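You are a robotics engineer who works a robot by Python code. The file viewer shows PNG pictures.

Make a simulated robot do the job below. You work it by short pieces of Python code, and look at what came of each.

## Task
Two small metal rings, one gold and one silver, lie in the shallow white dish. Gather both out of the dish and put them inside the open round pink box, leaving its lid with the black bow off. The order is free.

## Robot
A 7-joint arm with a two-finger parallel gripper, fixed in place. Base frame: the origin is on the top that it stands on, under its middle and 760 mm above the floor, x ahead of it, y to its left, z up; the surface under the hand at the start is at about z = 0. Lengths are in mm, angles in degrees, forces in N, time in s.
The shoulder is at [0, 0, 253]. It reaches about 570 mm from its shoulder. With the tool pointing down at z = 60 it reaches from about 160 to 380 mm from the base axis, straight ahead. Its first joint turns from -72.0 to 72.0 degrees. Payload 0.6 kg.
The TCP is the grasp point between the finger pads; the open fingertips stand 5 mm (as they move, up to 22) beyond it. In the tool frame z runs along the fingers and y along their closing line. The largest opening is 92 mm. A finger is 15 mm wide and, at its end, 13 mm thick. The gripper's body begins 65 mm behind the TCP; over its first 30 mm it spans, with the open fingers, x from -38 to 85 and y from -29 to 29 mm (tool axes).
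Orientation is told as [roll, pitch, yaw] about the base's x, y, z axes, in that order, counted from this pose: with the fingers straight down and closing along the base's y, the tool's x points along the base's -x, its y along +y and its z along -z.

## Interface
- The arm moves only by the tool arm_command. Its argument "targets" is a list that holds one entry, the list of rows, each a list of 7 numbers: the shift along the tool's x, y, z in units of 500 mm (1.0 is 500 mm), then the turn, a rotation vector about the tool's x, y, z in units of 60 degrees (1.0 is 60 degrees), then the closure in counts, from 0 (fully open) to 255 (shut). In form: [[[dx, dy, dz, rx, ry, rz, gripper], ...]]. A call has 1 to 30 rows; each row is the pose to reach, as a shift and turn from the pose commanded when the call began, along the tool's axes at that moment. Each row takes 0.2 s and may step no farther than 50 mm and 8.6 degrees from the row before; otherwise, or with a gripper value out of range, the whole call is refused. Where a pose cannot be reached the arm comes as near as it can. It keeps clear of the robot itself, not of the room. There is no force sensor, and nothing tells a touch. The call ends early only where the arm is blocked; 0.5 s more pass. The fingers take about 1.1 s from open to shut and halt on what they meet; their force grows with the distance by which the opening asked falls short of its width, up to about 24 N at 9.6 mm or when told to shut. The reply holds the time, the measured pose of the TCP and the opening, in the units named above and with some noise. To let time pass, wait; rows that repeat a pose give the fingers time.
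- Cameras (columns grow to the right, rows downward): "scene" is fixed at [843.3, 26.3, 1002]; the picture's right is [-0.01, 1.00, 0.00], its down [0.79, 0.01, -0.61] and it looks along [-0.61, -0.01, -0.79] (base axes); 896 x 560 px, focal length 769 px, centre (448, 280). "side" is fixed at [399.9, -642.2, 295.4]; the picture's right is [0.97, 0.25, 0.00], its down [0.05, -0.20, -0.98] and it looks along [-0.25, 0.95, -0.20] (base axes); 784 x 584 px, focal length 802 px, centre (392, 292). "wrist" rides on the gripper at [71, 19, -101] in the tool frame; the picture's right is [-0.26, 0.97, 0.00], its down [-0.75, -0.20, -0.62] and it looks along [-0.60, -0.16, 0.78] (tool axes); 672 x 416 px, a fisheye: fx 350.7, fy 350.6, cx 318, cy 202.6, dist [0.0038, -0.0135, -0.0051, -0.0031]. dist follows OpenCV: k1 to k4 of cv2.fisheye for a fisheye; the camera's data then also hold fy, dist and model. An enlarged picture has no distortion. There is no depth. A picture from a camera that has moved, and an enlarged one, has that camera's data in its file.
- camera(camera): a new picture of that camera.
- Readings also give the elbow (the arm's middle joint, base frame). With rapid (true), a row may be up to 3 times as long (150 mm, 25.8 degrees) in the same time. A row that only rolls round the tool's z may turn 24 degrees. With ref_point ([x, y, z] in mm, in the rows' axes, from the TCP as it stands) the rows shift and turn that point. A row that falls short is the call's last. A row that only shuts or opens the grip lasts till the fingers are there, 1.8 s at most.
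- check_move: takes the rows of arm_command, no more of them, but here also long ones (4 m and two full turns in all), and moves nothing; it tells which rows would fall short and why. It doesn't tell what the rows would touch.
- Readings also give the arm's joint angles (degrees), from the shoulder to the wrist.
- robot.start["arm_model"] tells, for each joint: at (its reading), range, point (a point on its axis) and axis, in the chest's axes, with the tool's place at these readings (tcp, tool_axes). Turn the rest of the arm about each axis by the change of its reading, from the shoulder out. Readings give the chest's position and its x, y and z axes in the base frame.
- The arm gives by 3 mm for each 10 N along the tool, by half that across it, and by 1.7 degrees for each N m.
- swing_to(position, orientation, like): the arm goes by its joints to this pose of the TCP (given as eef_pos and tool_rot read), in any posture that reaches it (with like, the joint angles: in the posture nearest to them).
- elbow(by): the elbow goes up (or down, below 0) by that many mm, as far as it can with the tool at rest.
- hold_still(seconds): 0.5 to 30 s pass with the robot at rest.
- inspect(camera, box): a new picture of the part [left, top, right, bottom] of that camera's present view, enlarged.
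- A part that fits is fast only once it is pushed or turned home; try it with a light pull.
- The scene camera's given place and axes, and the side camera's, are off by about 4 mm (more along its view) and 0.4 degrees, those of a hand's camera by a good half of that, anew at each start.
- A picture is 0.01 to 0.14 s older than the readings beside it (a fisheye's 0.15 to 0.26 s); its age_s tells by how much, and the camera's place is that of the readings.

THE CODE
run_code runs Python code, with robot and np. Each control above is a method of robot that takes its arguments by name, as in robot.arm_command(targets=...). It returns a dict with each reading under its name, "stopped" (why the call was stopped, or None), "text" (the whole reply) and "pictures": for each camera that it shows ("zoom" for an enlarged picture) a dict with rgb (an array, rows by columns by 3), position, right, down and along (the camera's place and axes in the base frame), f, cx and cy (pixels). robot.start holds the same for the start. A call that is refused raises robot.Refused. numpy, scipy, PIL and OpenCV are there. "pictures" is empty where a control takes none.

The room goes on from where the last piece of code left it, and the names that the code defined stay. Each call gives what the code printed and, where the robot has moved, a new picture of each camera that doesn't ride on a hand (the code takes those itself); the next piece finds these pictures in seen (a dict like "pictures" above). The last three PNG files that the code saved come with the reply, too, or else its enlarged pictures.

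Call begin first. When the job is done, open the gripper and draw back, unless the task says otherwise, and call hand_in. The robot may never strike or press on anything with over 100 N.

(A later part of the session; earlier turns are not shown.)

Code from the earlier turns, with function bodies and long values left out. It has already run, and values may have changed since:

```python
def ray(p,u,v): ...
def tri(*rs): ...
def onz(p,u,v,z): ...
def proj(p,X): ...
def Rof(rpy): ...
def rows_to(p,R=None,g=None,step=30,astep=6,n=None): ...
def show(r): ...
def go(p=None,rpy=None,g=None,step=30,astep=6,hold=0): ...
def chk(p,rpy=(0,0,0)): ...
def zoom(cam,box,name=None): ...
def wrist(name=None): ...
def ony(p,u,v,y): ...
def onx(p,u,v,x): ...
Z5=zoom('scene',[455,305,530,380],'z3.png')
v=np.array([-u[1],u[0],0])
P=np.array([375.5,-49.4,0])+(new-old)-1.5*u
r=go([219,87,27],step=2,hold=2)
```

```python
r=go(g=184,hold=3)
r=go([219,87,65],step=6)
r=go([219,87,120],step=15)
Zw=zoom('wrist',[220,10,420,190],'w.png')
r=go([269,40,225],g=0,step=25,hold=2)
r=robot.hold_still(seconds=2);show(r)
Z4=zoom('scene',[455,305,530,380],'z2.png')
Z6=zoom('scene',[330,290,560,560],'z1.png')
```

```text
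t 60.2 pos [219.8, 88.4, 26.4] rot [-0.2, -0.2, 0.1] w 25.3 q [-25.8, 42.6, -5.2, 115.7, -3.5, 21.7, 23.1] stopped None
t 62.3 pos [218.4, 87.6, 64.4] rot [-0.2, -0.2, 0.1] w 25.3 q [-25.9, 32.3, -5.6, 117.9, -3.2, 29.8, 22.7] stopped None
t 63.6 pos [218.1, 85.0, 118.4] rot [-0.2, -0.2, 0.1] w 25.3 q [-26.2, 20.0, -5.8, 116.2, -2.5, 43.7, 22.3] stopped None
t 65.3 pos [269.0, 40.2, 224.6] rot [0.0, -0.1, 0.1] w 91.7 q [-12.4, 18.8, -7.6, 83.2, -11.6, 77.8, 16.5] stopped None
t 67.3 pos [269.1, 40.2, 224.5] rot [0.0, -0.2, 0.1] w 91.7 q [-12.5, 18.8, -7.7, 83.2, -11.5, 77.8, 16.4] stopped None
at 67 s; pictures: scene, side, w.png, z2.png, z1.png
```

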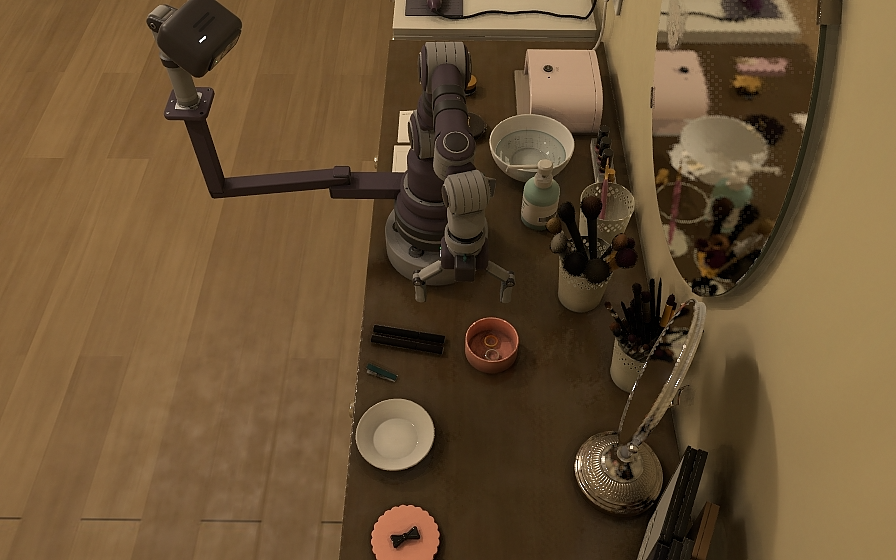

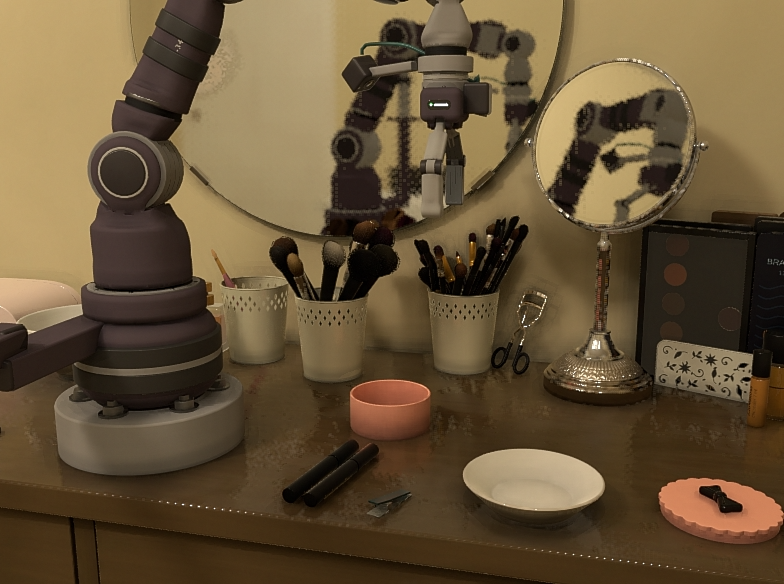

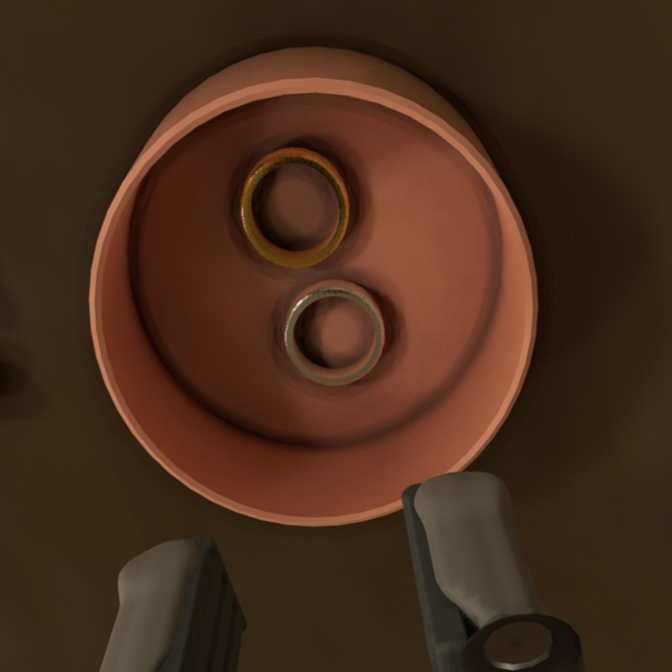

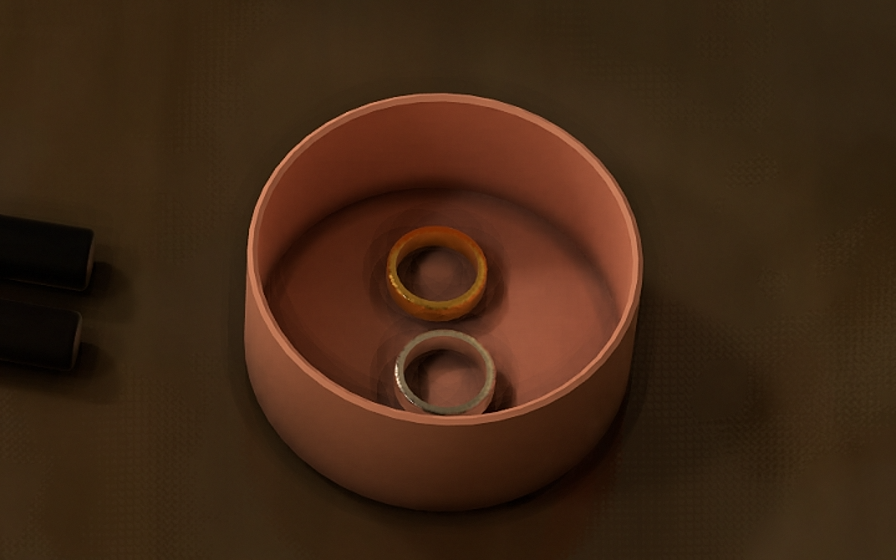

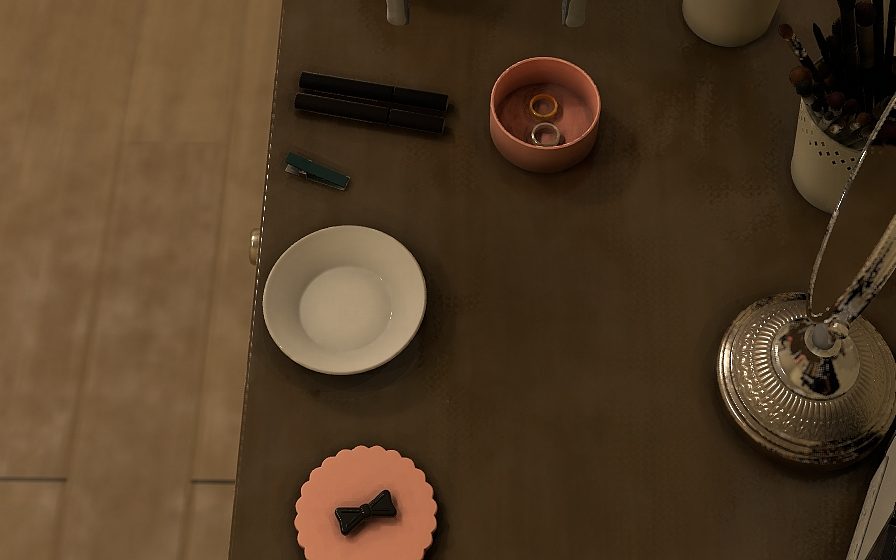

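Request:
hand_in()

```text
Handed in.
```

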